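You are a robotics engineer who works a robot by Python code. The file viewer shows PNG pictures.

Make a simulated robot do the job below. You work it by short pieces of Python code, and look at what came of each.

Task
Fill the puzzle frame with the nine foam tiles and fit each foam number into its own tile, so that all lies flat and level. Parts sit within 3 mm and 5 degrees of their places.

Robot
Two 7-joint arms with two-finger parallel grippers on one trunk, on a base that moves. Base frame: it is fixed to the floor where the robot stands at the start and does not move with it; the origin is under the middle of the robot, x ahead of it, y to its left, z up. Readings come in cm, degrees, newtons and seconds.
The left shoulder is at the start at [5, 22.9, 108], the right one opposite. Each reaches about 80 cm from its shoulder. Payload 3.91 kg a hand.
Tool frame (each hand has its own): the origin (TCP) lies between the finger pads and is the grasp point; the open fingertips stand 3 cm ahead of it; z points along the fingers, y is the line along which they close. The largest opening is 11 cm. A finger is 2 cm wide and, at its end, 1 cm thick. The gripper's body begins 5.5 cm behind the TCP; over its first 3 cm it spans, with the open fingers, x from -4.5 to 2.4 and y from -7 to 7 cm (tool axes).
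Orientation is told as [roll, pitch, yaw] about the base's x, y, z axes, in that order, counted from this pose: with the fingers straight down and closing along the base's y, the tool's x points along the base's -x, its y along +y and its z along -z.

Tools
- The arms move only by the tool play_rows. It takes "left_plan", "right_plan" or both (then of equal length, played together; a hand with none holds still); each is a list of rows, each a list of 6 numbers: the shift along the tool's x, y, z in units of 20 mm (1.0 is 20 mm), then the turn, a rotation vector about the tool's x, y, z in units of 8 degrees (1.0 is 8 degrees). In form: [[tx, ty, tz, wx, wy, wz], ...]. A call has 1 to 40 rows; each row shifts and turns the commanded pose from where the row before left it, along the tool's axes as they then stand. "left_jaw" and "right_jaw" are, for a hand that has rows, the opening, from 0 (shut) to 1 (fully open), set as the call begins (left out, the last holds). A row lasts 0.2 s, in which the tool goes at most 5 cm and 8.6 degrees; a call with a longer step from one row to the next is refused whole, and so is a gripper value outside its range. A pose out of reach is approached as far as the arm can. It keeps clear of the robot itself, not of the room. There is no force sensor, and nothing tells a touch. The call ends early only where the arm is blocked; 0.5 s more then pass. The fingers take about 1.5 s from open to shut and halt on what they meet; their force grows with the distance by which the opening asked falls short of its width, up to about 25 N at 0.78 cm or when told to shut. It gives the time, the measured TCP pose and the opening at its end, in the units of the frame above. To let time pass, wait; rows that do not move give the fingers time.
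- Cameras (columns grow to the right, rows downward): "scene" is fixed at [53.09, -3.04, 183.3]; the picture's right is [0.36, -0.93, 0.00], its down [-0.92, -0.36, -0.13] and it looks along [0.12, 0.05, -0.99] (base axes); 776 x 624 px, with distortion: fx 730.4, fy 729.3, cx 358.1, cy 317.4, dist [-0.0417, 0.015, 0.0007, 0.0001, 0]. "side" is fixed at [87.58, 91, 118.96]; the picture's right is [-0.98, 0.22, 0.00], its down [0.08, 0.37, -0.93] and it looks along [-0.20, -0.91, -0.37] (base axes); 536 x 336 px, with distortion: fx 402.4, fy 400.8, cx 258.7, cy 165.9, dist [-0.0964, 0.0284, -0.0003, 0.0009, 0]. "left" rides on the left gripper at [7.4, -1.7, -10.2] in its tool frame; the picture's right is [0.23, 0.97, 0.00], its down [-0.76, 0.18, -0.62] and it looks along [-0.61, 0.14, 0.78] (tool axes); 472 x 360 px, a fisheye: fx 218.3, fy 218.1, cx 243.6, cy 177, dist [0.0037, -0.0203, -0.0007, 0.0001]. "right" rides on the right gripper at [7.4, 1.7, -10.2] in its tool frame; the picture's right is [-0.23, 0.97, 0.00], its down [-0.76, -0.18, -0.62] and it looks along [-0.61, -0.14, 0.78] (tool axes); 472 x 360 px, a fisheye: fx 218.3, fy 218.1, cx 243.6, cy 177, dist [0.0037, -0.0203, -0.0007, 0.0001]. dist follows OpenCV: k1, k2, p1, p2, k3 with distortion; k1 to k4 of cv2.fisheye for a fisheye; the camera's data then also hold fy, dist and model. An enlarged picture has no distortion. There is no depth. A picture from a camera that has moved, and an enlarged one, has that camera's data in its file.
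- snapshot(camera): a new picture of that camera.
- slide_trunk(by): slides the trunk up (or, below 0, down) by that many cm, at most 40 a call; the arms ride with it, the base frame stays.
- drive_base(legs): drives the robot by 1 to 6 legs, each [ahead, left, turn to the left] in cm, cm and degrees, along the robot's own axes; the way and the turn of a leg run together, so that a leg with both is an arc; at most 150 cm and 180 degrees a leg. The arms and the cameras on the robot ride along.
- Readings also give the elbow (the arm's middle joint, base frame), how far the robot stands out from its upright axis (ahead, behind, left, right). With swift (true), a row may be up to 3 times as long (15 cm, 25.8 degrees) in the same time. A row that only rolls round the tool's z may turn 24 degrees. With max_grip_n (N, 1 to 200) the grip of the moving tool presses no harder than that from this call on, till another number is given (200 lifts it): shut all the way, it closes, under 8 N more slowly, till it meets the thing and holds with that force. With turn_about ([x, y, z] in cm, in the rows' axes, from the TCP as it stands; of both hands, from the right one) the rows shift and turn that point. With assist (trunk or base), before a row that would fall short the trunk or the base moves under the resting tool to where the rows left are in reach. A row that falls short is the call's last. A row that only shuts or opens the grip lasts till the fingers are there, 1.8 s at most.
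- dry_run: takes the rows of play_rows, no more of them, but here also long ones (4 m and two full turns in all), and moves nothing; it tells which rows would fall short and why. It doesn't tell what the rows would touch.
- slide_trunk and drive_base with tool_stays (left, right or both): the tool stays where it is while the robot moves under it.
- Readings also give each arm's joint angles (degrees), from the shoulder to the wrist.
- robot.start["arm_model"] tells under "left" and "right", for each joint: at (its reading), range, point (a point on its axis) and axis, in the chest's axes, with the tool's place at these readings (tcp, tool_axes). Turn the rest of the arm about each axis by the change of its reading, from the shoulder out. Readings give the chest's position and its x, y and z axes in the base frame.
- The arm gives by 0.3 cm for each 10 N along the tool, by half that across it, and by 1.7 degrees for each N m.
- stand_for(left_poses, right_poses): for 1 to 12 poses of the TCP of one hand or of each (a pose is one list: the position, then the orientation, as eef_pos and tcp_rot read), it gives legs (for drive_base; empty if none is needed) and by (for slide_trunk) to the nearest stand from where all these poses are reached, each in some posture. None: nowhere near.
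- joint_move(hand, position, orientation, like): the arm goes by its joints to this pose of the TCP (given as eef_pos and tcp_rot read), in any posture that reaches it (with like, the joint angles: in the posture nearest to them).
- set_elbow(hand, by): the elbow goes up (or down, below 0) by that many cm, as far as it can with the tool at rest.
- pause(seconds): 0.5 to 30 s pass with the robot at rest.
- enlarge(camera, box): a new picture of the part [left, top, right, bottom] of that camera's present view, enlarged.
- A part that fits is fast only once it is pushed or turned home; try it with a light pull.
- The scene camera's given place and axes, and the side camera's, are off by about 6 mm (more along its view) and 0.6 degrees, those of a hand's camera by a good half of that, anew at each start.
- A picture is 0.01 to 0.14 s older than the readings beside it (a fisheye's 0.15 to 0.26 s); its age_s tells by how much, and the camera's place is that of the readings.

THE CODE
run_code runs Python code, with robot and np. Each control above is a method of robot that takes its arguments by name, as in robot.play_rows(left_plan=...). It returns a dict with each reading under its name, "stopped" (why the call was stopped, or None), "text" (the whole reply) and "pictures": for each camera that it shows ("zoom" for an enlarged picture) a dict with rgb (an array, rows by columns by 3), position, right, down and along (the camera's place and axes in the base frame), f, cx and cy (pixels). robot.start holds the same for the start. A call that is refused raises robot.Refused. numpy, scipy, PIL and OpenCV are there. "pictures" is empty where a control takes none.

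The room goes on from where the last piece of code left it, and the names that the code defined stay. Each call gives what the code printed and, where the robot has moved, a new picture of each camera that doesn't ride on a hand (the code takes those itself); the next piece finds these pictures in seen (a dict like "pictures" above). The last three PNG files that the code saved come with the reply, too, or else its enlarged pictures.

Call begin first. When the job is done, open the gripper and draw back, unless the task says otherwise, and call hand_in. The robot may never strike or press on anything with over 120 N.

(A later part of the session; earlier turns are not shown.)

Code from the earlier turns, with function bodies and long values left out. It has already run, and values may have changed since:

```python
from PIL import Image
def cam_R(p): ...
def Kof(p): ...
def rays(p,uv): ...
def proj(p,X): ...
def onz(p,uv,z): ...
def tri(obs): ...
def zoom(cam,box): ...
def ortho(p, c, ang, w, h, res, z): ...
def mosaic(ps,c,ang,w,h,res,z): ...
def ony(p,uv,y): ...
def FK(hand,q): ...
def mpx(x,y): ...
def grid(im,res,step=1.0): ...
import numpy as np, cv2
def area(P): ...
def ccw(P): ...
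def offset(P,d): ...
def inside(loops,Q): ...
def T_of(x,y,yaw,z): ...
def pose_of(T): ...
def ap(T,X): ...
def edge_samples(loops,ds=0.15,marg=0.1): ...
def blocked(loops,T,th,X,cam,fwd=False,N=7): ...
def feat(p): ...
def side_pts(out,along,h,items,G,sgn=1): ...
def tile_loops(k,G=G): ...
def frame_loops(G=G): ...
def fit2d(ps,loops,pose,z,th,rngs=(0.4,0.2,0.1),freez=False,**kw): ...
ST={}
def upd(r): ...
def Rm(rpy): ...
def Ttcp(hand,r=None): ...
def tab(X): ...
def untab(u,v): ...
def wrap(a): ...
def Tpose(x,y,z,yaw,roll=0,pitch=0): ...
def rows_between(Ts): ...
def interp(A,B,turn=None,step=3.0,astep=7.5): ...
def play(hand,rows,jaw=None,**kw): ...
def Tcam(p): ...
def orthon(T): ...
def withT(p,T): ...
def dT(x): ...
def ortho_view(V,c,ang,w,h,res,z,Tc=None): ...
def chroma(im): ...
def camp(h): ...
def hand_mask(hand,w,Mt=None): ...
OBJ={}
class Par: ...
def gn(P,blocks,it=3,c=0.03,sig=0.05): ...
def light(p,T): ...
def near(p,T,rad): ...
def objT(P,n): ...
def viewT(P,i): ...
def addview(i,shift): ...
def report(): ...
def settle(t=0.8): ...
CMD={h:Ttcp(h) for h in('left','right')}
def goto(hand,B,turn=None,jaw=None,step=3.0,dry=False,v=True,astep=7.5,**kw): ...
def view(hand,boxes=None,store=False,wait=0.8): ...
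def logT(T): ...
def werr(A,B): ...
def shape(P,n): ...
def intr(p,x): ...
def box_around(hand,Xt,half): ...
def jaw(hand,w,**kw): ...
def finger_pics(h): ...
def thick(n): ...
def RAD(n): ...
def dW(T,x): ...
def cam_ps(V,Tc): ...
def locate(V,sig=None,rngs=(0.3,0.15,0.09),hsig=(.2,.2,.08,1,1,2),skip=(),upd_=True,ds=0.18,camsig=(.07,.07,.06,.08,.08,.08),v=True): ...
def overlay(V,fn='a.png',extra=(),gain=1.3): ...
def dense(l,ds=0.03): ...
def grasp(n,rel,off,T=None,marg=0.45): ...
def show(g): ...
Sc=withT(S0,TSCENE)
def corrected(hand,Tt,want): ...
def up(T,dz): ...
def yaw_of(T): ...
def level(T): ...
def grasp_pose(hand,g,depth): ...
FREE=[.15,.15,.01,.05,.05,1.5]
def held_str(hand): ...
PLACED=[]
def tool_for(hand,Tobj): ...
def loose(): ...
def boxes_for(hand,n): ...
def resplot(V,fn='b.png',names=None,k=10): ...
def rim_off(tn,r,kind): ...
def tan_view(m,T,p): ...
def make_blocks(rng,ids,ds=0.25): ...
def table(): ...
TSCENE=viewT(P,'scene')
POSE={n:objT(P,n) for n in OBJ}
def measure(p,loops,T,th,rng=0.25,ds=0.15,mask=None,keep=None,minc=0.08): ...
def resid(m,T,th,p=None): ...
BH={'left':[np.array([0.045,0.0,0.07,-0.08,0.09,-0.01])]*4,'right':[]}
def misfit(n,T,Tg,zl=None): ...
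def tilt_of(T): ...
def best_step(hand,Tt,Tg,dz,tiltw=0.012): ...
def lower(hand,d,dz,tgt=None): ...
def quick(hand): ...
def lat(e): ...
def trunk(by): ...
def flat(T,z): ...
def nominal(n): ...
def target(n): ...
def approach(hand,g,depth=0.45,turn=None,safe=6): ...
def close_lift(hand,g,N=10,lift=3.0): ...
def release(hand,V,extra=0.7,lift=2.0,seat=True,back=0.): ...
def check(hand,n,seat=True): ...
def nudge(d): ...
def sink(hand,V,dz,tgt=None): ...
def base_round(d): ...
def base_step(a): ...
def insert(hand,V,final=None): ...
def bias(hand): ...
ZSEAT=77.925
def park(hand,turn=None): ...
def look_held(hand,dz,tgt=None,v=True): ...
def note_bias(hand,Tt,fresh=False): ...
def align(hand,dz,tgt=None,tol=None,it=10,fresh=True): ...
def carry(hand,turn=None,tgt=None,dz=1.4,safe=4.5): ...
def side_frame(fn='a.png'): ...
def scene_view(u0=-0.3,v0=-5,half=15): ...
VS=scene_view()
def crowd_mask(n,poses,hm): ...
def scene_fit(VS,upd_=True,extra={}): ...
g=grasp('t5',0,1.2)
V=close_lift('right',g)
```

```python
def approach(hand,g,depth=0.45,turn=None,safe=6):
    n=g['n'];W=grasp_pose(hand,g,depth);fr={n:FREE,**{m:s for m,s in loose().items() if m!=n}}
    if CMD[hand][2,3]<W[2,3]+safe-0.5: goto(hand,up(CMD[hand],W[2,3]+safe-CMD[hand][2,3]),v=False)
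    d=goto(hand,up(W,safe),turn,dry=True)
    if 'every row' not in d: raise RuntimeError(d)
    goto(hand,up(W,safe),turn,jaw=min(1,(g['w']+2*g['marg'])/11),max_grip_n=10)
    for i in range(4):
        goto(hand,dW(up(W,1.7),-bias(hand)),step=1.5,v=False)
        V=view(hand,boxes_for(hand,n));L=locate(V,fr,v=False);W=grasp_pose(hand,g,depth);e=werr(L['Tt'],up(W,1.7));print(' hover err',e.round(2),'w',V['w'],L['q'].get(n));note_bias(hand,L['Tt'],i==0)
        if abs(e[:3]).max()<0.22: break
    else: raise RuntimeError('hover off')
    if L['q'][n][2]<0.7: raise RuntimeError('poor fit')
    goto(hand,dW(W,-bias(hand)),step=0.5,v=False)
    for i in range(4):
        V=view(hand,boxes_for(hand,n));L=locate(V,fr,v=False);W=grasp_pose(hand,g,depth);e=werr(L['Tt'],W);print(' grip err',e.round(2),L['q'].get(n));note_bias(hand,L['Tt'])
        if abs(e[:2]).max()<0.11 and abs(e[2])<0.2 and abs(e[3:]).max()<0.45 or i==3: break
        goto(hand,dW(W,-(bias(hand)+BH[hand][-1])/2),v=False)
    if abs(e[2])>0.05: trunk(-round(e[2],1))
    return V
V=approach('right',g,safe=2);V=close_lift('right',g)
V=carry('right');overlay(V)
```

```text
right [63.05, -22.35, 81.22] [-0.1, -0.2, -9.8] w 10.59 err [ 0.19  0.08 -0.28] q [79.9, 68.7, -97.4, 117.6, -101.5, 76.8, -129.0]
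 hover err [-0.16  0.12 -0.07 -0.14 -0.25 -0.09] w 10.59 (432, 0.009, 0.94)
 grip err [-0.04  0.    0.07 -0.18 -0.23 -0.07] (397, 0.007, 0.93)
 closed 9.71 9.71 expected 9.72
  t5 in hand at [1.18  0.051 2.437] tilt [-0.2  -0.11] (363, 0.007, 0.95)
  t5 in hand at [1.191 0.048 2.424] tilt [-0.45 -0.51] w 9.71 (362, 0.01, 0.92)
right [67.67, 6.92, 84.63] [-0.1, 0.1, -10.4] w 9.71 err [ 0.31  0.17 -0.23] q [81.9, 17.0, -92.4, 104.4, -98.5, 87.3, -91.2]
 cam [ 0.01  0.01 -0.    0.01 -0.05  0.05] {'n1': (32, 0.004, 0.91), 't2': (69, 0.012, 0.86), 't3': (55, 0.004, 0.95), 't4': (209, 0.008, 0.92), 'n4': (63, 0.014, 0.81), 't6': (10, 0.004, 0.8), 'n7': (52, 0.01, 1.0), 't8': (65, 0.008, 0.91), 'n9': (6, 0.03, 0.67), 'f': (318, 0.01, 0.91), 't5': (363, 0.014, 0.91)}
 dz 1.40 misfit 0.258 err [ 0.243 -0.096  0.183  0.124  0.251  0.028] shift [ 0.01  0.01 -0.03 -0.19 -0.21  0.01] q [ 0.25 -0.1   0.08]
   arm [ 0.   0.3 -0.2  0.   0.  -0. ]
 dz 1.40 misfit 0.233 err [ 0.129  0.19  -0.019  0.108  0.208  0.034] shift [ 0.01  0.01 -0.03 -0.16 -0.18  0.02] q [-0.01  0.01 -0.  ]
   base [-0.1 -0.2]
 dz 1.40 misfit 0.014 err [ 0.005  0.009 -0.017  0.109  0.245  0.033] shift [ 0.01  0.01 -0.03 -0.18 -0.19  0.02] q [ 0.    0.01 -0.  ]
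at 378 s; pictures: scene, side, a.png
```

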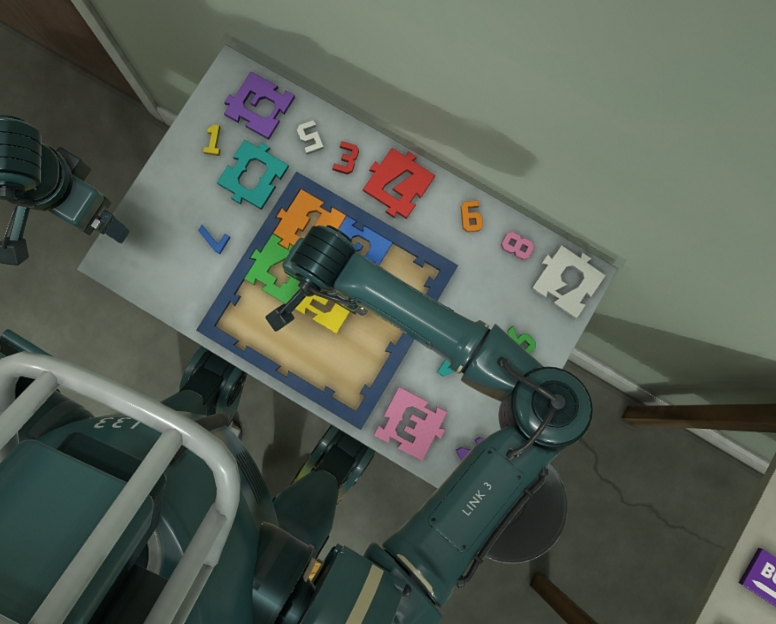

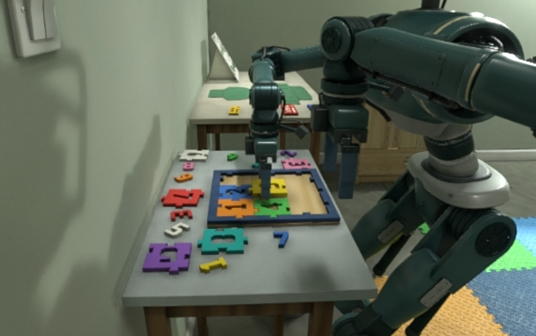

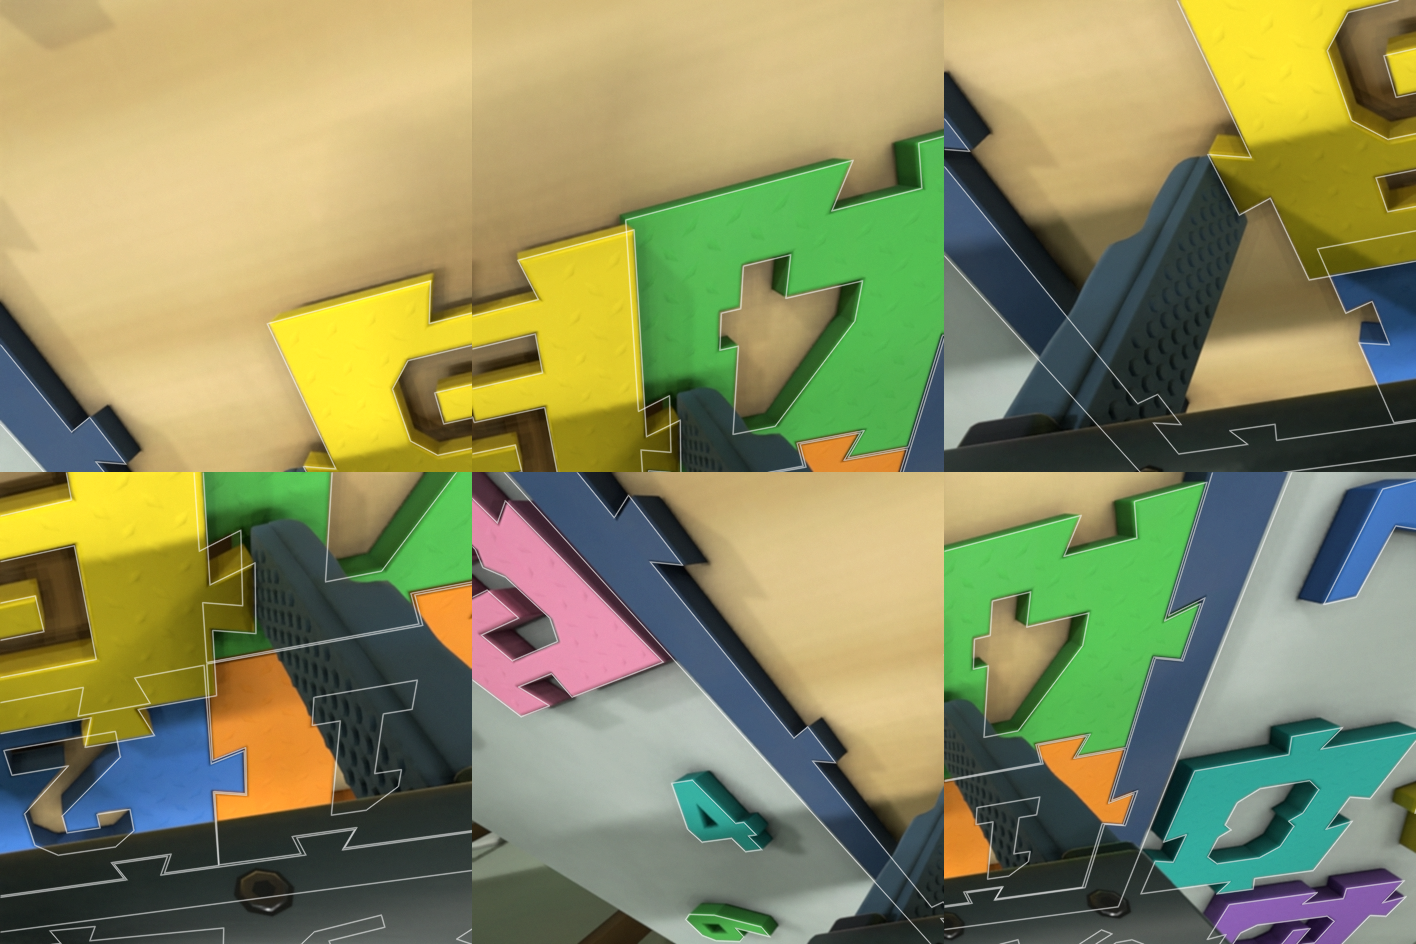

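```python
V=insert('right',V)
assert V['ok']
V=release('right',V,back=V['back']);overlay(V,'b.png')
g=grasp('t3',180,0.4,marg=0.35);show(g);V=approach('right',g);overlay(V)
```

```text
dz 0.80 misfit 0.018 err [0.006 0.013 0.03  0.114 0.246 0.028] shift [ 0.01  0.01 -0.03 -0.22 -0.19  0.03] q [-0.    0.01  0.03]
 dz 0.61 misfit 0.016 err [0.    0.011 0.01  0.112 0.223 0.027] shift [ 0.01  0.01 -0.04 -0.2  -0.24  0.07] q [-0.01  0.    0.01]
 cam [ 0.05 -0.03 -0.03 -0.03  0.01 -0.1 ] {'n1': (31, 0.003, 0.9), 't2': (116, 0.013, 0.78), 't3': (68, 0.005, 0.9), 't4': (189, 0.006, 0.95), 'n4': (63, 0.022, 0.67), 't5': (322, 0.009, 0.91), 't6': (6, 0.021, 0.67), 'n7': (86, 0.006, 1.0), 't8': (82, 0.008, 0.87), 'n9': (12, 0.041, 0.25), 'f': (364, 0.009, 0.91)}
t5 lies at [ 0.026  0.008 -0.011 -0.284  0.442 -0.412]
  flat fit [ 0.019  0.007  0.    -0.001  0.004 -0.321]
t3 rel 180 w 8.83 overlap [-0.45  0.97] safe 0.0 room {'f': 0.33} hand yaw -6.8 at [ 20.064 -14.723]
right [54.08, -11.14, 85.28] [-0.1, -0.1, -7.3] w 9.57 err [ 0.25  0.24 -0.22] q [80.8, 62.2, -94.1, 142.8, -102.5, 86.1, -100.8]
 hover err [-0.16  0.21  0.01 -0.15 -0.08 -0.05] w 9.57 (403, 0.009, 0.99)
 grip err [-0.1  -0.05 -0.03 -0.18 -0.09 -0.04] (364, 0.008, 0.99)
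at 391 s; pictures: scene, side, b.png, a.png
```

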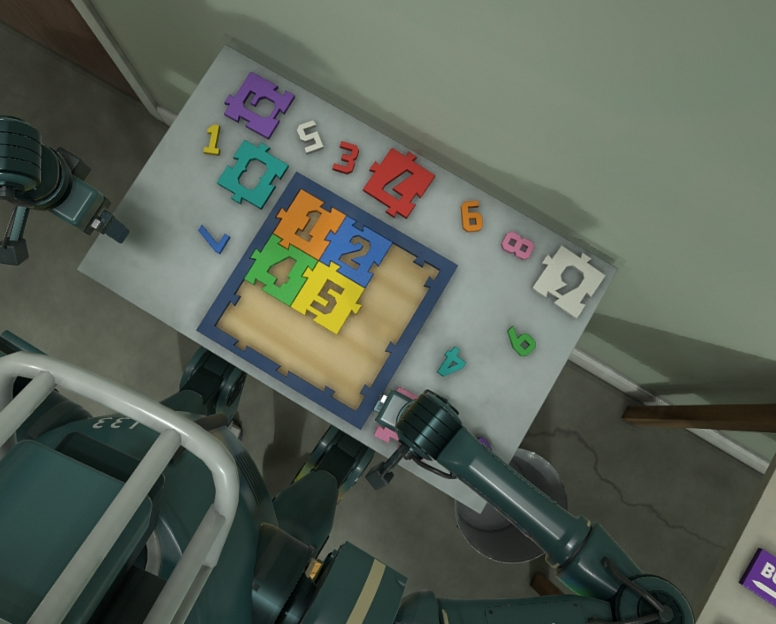

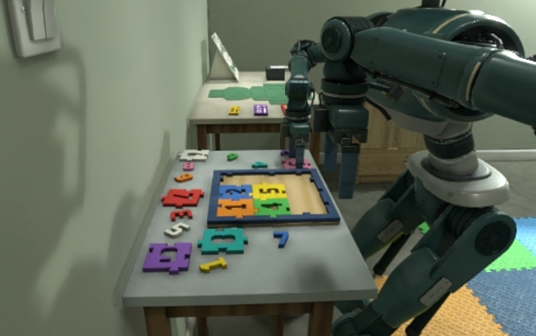

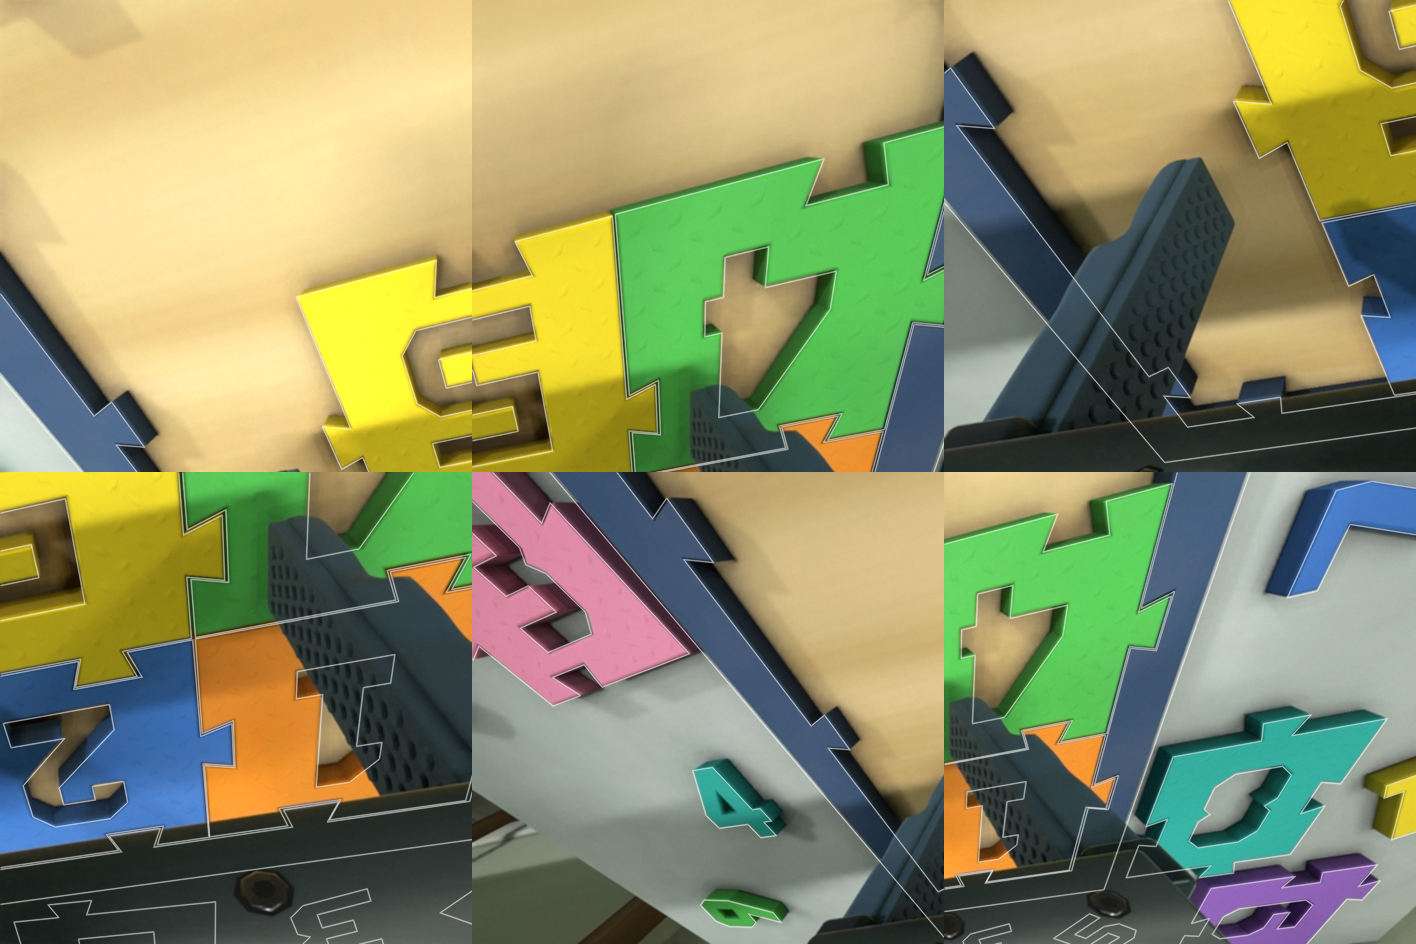

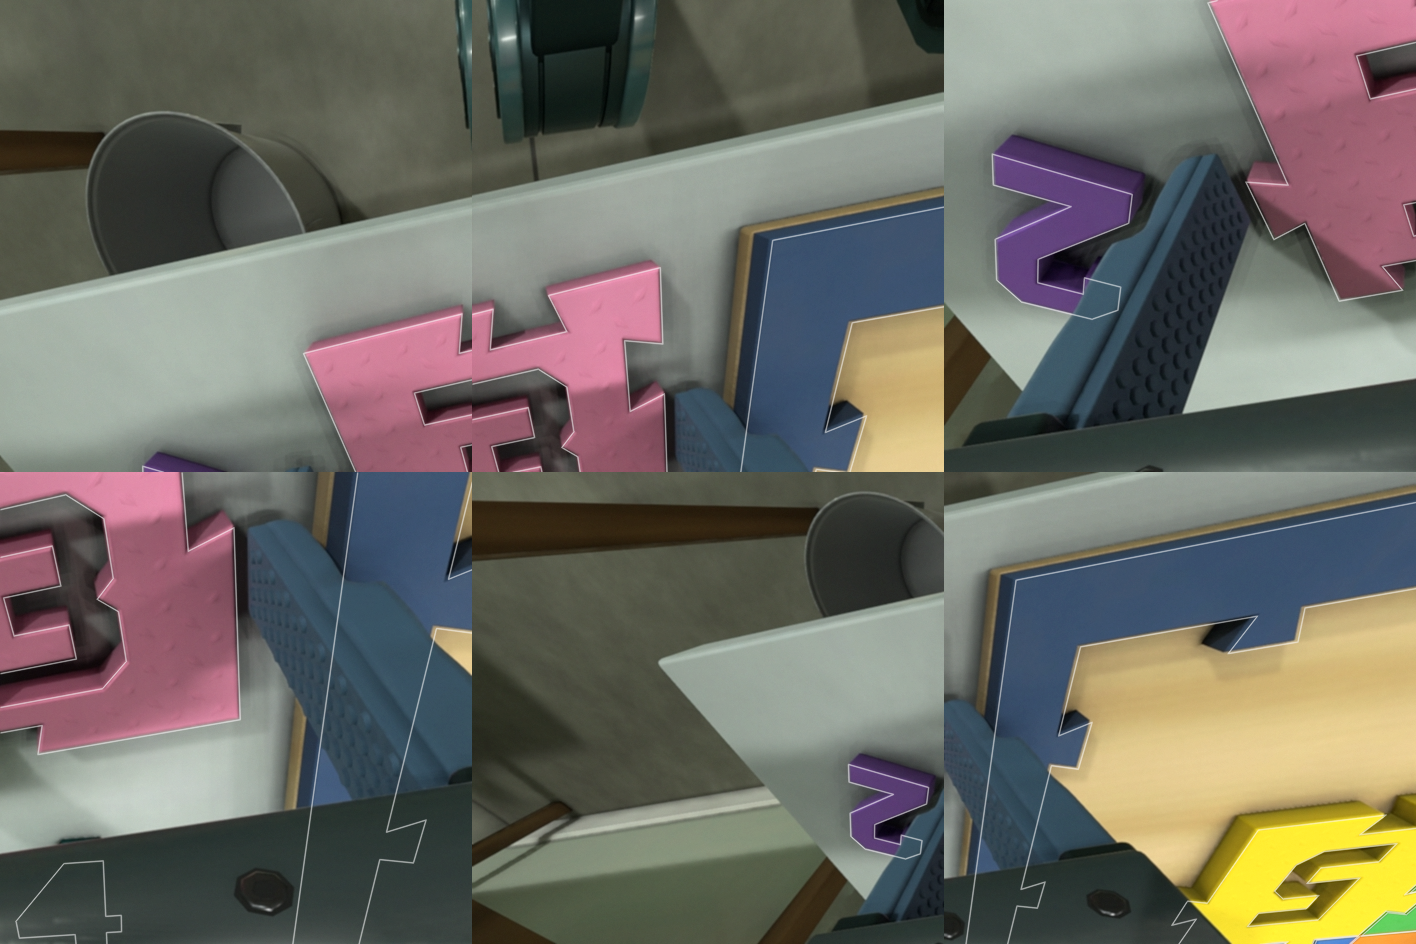

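```python
V=close_lift('right',g)
V=carry('right',turn=-183);overlay(V)
```

```text
closed 8.81 8.81 expected 8.83
  t3 in hand at [0.346 0.496 2.448] tilt [-0.01  0.2 ] (348, 0.007, 0.99)
  t3 in hand at [0.344 0.496 2.455] tilt [-0.09 -0.11] w 8.81 (344, 0.007, 0.99)
right [72.74, -1.66, 84.55] [0.0, 0.1, 169.7] w 8.81 err [ 0.26  0.07 -0.33] q [75.5, 27.4, -83.0, 99.3, -102.8, 92.3, 71.9]
 cam [ 0.13 -0.08  0.06 -0.02  0.09 -0.08] {'t1': (28, 0.029, 0.54), 'n1': (20, 0.003, 1.0), 't2': (128, 0.01, 0.9), 'n3': (69, 0.013, 0.99), 'n4': (60, 0.014, 0.78), 't5': (37, 0.014, 0.7), 't7': (145, 0.006, 1.0), 'n7': (6, 0.028, 0.67), 't8': (63, 0.017, 0.89), 'n9': (52, 0.007, 1.0), 'f': (344, 0.008, 0.97), 't3': (344, 0.013, 0.92)}
 dz 1.40 misfit 0.114 err [-0.01  -0.109  0.135  0.15  -0.03  -0.09 ] shift [ 0.03  0.01 -0.07  0.25  0.14  0.08] q [ 0.   -0.11  0.04]
   base [-0.   0.1]
 dz 1.40 misfit 0.017 err [ 0.009 -0.006  0.142  0.158 -0.019 -0.079] shift [ 0.03  0.01 -0.07  0.26  0.15  0.08] q [ 0.   -0.01  0.01]
at 405 s; pictures: scene, side, a.png
```

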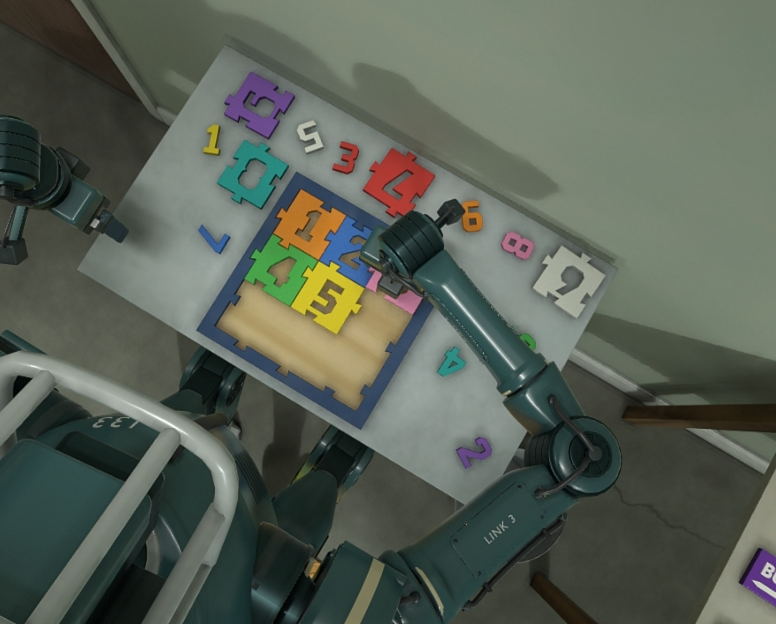

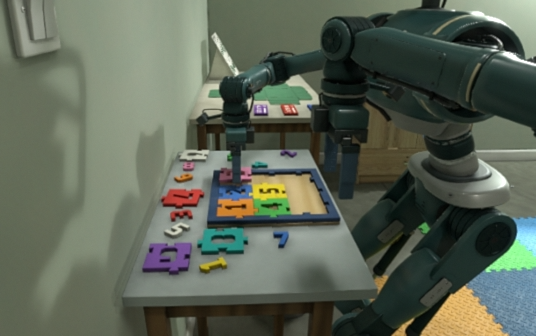

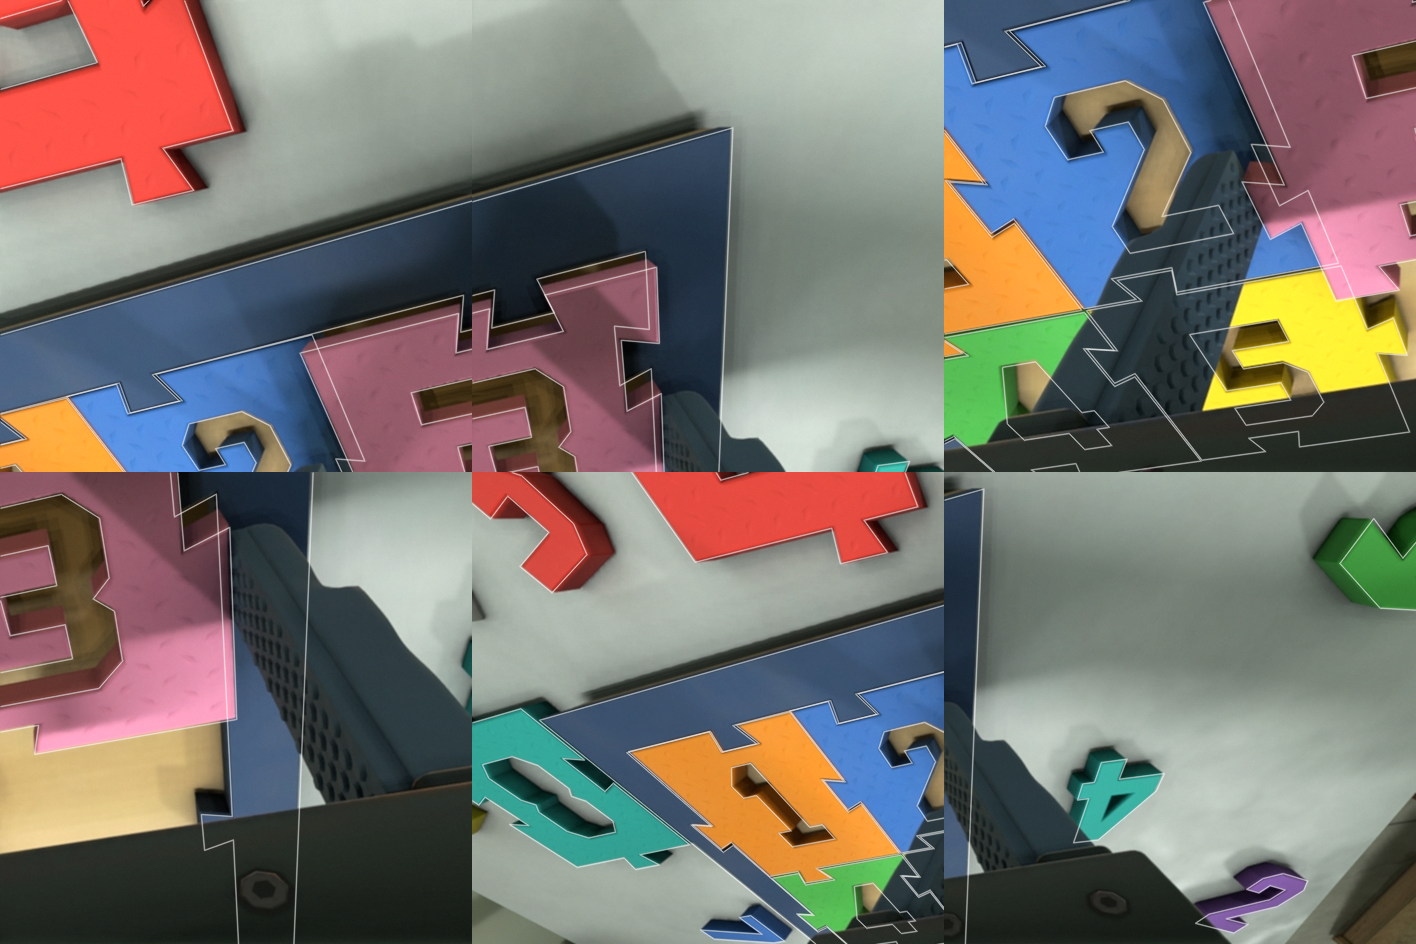

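```python
V=insert('right',V)
assert V['ok']
V=release('right',V,back=V['back']);overlay(V,'b.png')
park('right',turn=180)
g=grasp('t6',-90,-1.7);show(g)
goto('left',Tpose(*untab(-25,9),86,-8.8))
# wall: hand-camera view of table's far edge and side view of the hand
z=zoom('side',[110,70,300,290]);Image.fromarray(z['rgb']).save('a.png')
```

```text
dz 0.80 misfit 0.031 err [ 0.016 -0.019  0.028  0.167 -0.01  -0.087] shift [ 0.01  0.01 -0.06  0.34  0.32  0.16] q [ 0.01 -0.03  0.04]
 dz 0.58 misfit 0.033 err [ 0.018 -0.02   0.042  0.138 -0.004 -0.086] shift [ 0.01  0.01 -0.06  0.25  0.41  0.18] q [ 0.01 -0.02  0.06]
 cam [ 0.01  0.05  0.08  0.09  0.11 -0.09] {'t1': (54, 0.028, 0.52), 'n1': (21, 0.009, 0.9), 't2': (129, 0.01, 0.92), 't3': (213, 0.009, 0.98), 'n3': (82, 0.008, 0.98), 'n4': (59, 0.021, 0.75), 't5': (67, 0.018, 0.64), 'n5': (29, 0.035, 0.52), 't7': (159, 0.005, 0.97), 'n7': (14, 0.04, 0.43), 't8': (70, 0.013, 0.84), 'n9': (64, 0.009, 0.98), 'f': (351, 0.007, 0.98)}
t3 lies at [ 0.023  0.006  0.062 -0.026 -0.206 -0.205]
  flat fit [ 0.006  0.003  0.    -0.     0.001 -0.188]
right [63.82, -23.05, 88.95] [0.0, 0.0, -10.1] w 9.48 err [ 0.08  0.03 -0.05] q [80.0, 69.8, -82.4, 118.0, -93.8, 89.9, -131.4]
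t6 rel -90 w 8.83 overlap [-0.75  0.95] safe 0.0 room {} hand yaw -8.8 at [-25.081  13.172]
left [85.1, 29.01, 86.25] [0.0, 0.4, -8.8] w 9.5 err [ 0.36 -0.14  0.25] q [82.8, 44.7, -87.5, 87.2, -94.8, 87.4, -136.8]
at 420 s; pictures: scene, side, b.png, a.png
```

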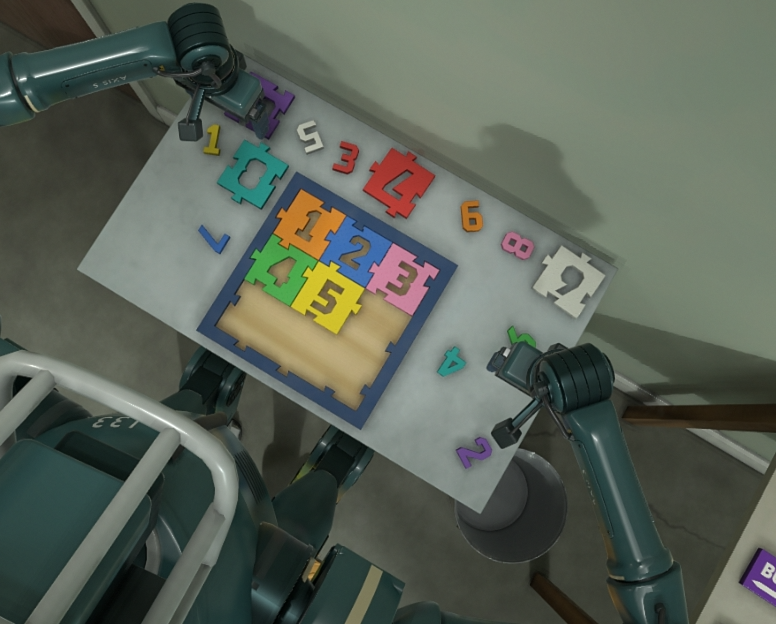

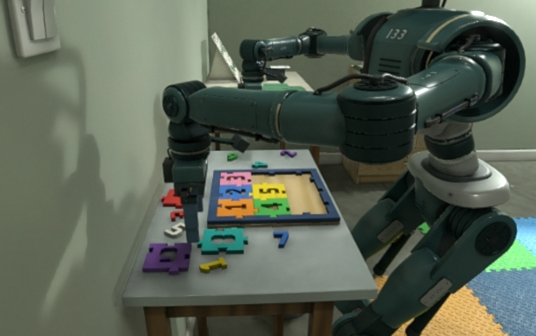

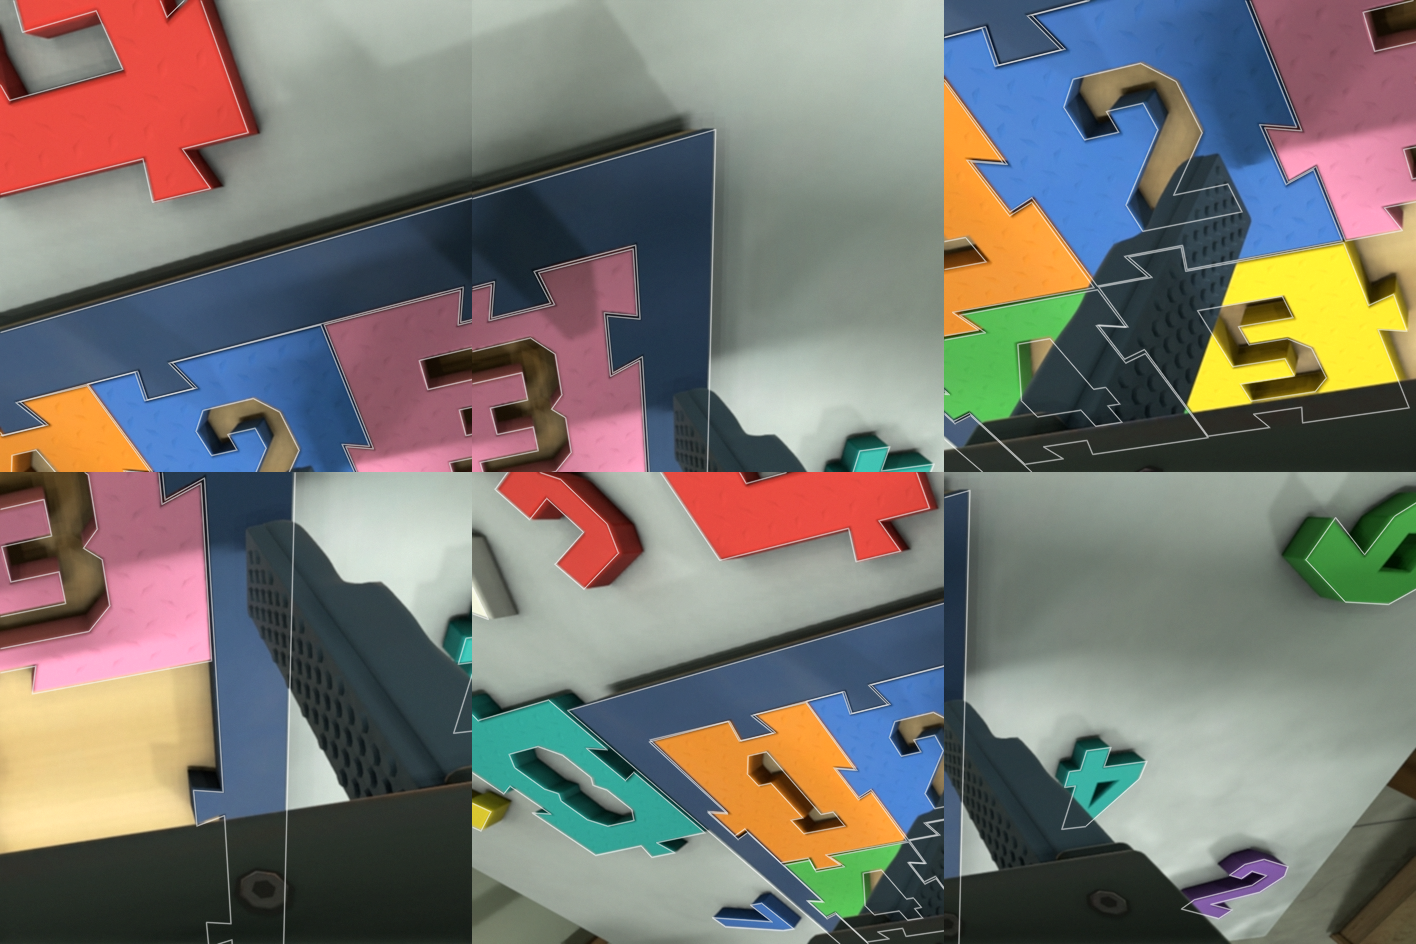

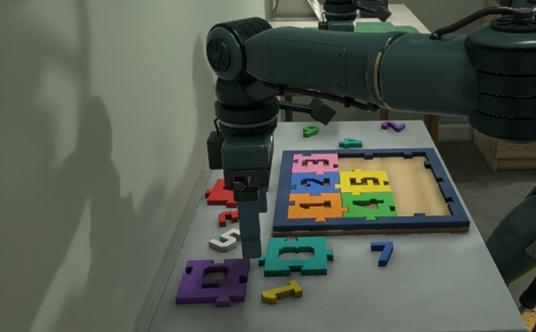

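```python
V=approach('left',g);V=close_lift('left',g);overlay(V)
goto('left',Tpose(*untab(-18,3),86,-8.8))
W=level(tool_for('left',up(target('t6'),4.5)))
print(yaw_of(W),goto('left',W,-91,dry=True))
print(goto('left',W,269,dry=True))
```

```text
left [89.08, 28.68, 85.69] [-0.2, 0.0, -8.7] w 9.68 err [0.21 0.15 0.18] q [82.5, 38.8, -87.3, 74.8, -94.9, 86.6, -143.4]
 hover err [ 0.14 -0.06 -0.07 -0.25  0.1   0.03] w 9.68 (373, 0.005, 1.0)
 grip err [ 0.04 -0.01 -0.01 -0.28  0.11  0.03] (343, 0.004, 1.0)
 closed 8.84 8.84 expected 8.83
  t6 in hand at [-1.654 -0.465  2.492] tilt [-0.24 -0.11] (302, 0.004, 1.0)
  t6 in hand at [-1.652 -0.464  2.502] tilt [-0.1  -0.06] w 8.84 (304, 0.006, 1.0)
left [77.8, 23.27, 86.12] [-0.2, -0.1, -8.7] w 8.84 err [0.14 0.02 0.12] q [82.8, 43.2, -88.9, 103.4, -96.0, 87.4, -119.0]
-99.63550541017592 left hand would fall short: row 13 (row 13: joint 7 at its end (1 is at the shoulder); short by 2.0 cm and 7.0 degrees; another posture of the arm reaches the last pose; with assist the robot looks for a place from which the rows are in reach)
every row is in reach
at 430 s; pictures: scene, side, a.png
```

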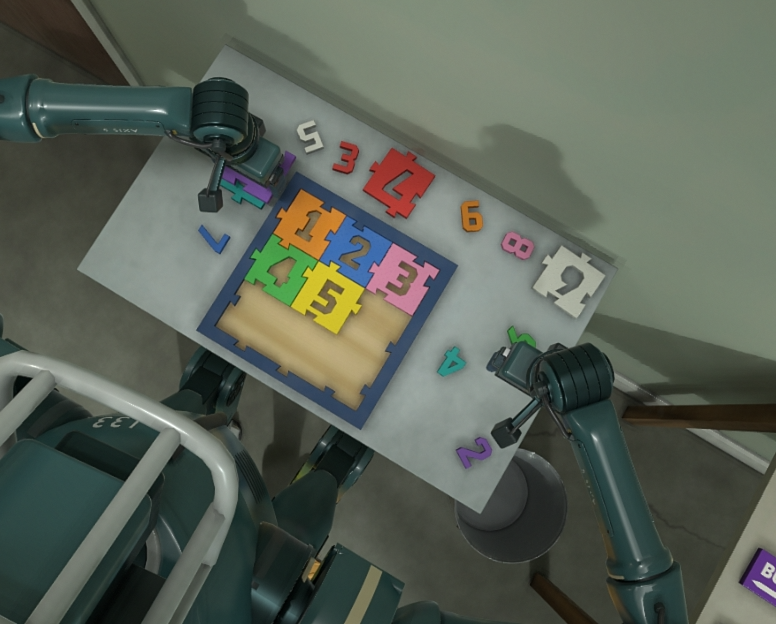

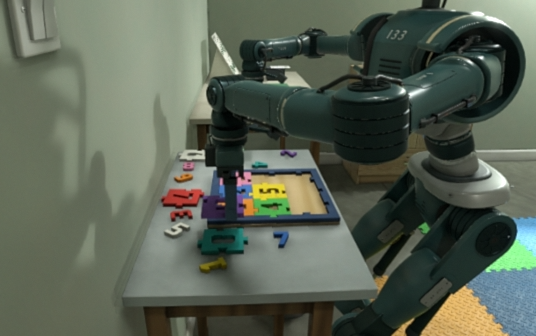

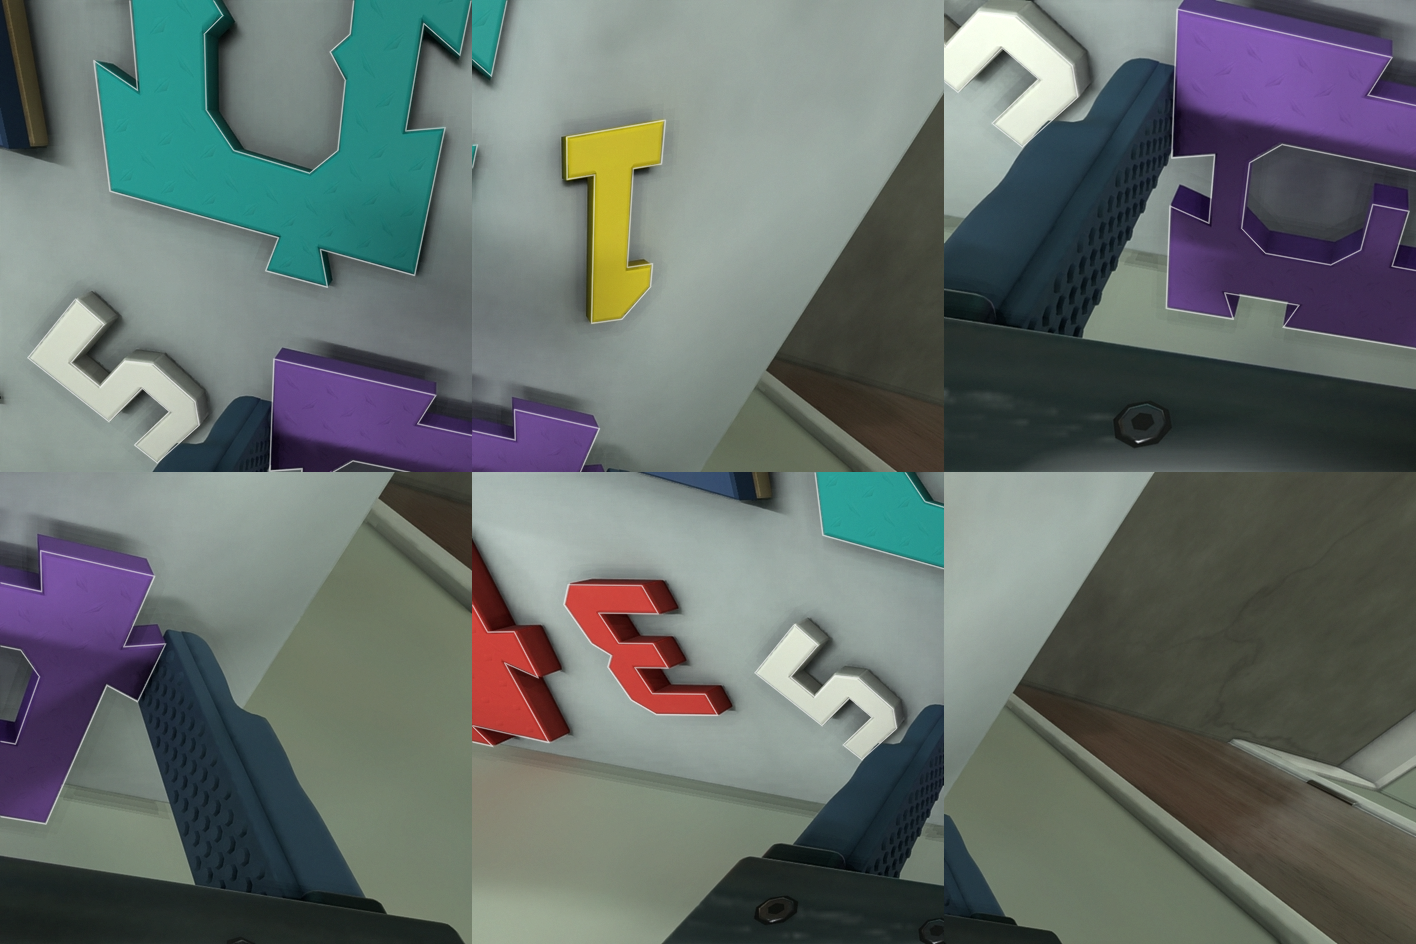

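```python
V=carry('left',turn=269);overlay(V);print(ST['left_joint angles'],ST['left_elbow'])
```

```text
left [65.71, 0.81, 85.44] [0.1, -0.3, -99.6] w 8.84 err [0.11 0.15 0.52] q [58.3, 0.3, -67.5, 95.6, -121.9, 111.6, 172.3]
 cam [-0.1   0.1  -0.11  0.03  0.05 -0.03] {'t2': (182, 0.012, 0.96), 't3': (18, 0.006, 1.0), 't5': (236, 0.009, 0.97), 'n6': (81, 0.009, 0.98), 't7': (136, 0.005, 1.0), 'f': (338, 0.014, 0.76), 't6': (304, 0.006, 0.99)}
 dz 1.40 misfit 0.030 err [-0.006  0.02   0.554 -0.275  0.008 -0.137] shift [ 0.01 -0.01 -0.02  0.03  0.1  -0.01] q [-0.03  0.02  0.45]
[56.0, 1.0, -70.2, 94.6, -124.3, 108.0, 171.3] [64.56, 29.28, 92.95]
at 442 s; pictures: scene, side, a.png
```

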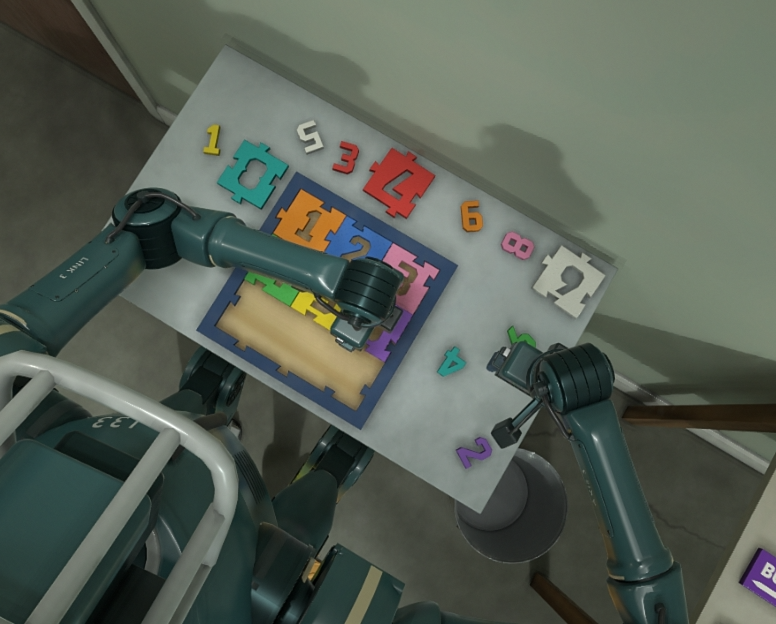

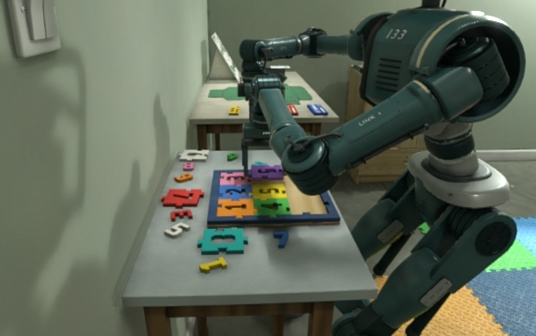

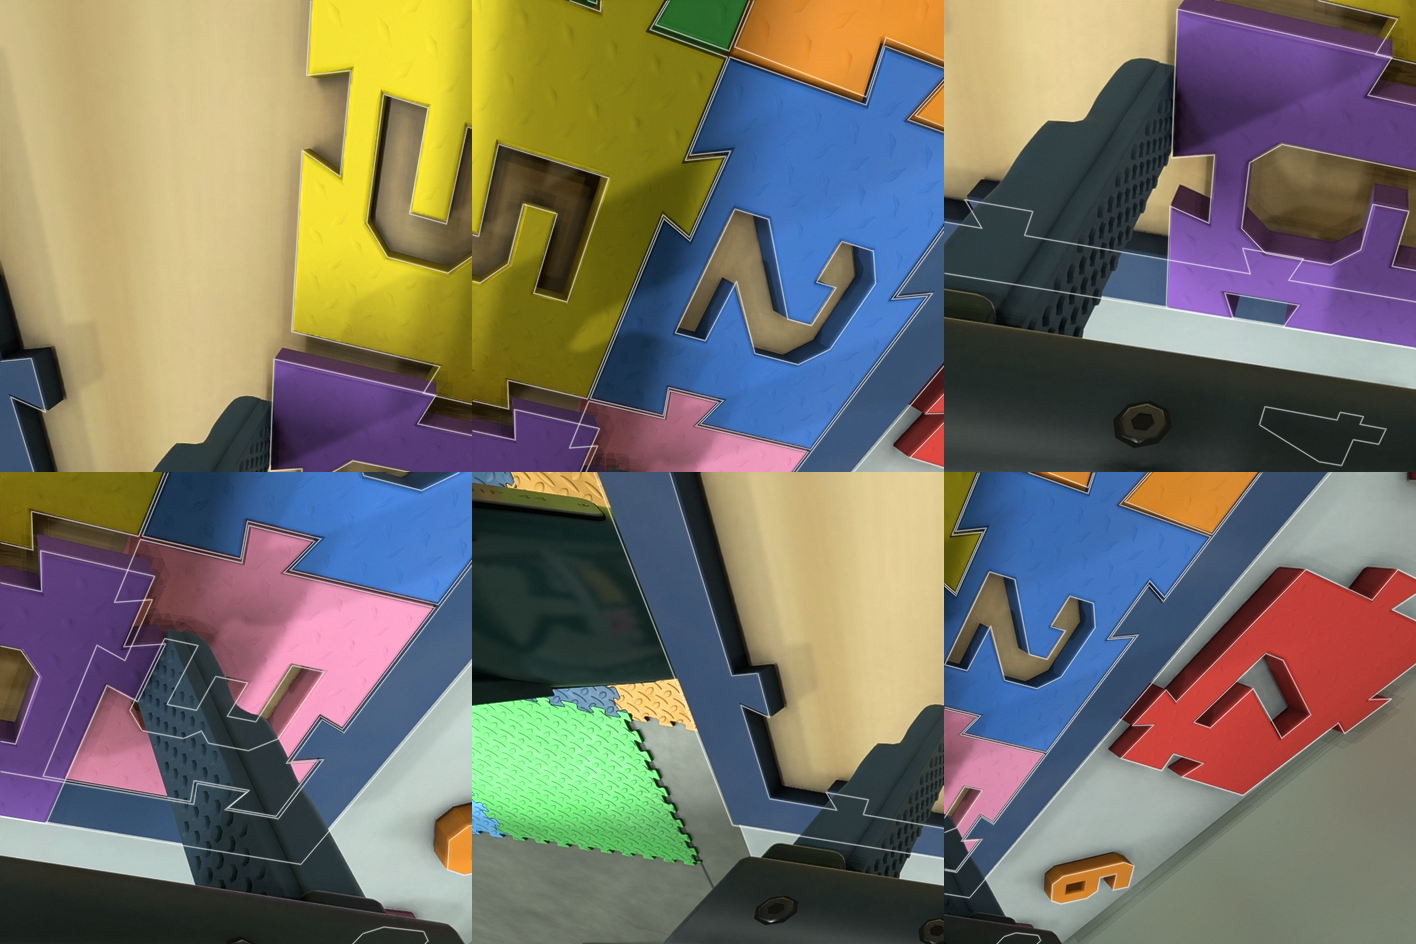

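```python
V=sink('left',V,1.4)
if V['m']>0.045: V=align('left',1.4,fresh=False)
V=insert('left',V)
assert V['ok']
V=release('left',V,back=V['back']);overlay(V);print(ST['left_joint angles'],ST['left_elbow'],ST['trunk travel left (down, up)'])
```

```text
dz 1.40 misfit 0.032 err [-0.009  0.022 -0.078 -0.241 -0.003 -0.116] shift [ 0.   -0.   -0.03  0.06 -0.03  0.12] q [-0.01  0.    0.01]
 dz 0.80 misfit 0.023 err [-0.004  0.015 -0.027 -0.241 -0.001 -0.125] shift [-0.   -0.   -0.03  0.04  0.    0.11] q [-0.01 -0.    0.06]
 dz 0.55 misfit 0.023 err [-0.014  0.002 -0.016 -0.22  -0.017 -0.106] shift [-0.01 -0.   -0.02  0.03 -0.02  0.09] q [-0.02 -0.02  0.07]
 cam [ 0.    0.06 -0.01  0.02 -0.01 -0.04] {'t2': (180, 0.013, 0.94), 't3': (38, 0.006, 1.0), 'n3': (6, 0.027, 1.0), 't5': (166, 0.007, 0.9), 't6': (197, 0.007, 0.99), 'n6': (81, 0.008, 0.96), 't7': (157, 0.004, 1.0), 'f': (401, 0.009, 0.84)}
t6 lies at [-0.027  0.029  0.031  0.558 -0.065 -0.209]
  flat fit [-0.033  0.016  0.     0.006 -0.003 -0.15 ]
[56.8, 0.4, -68.8, 94.9, -123.6, 109.8, 171.6] [64.57, 29.18, 92.58] [-31.2, 19.1]
at 450 s; pictures: scene, side, a.png
```

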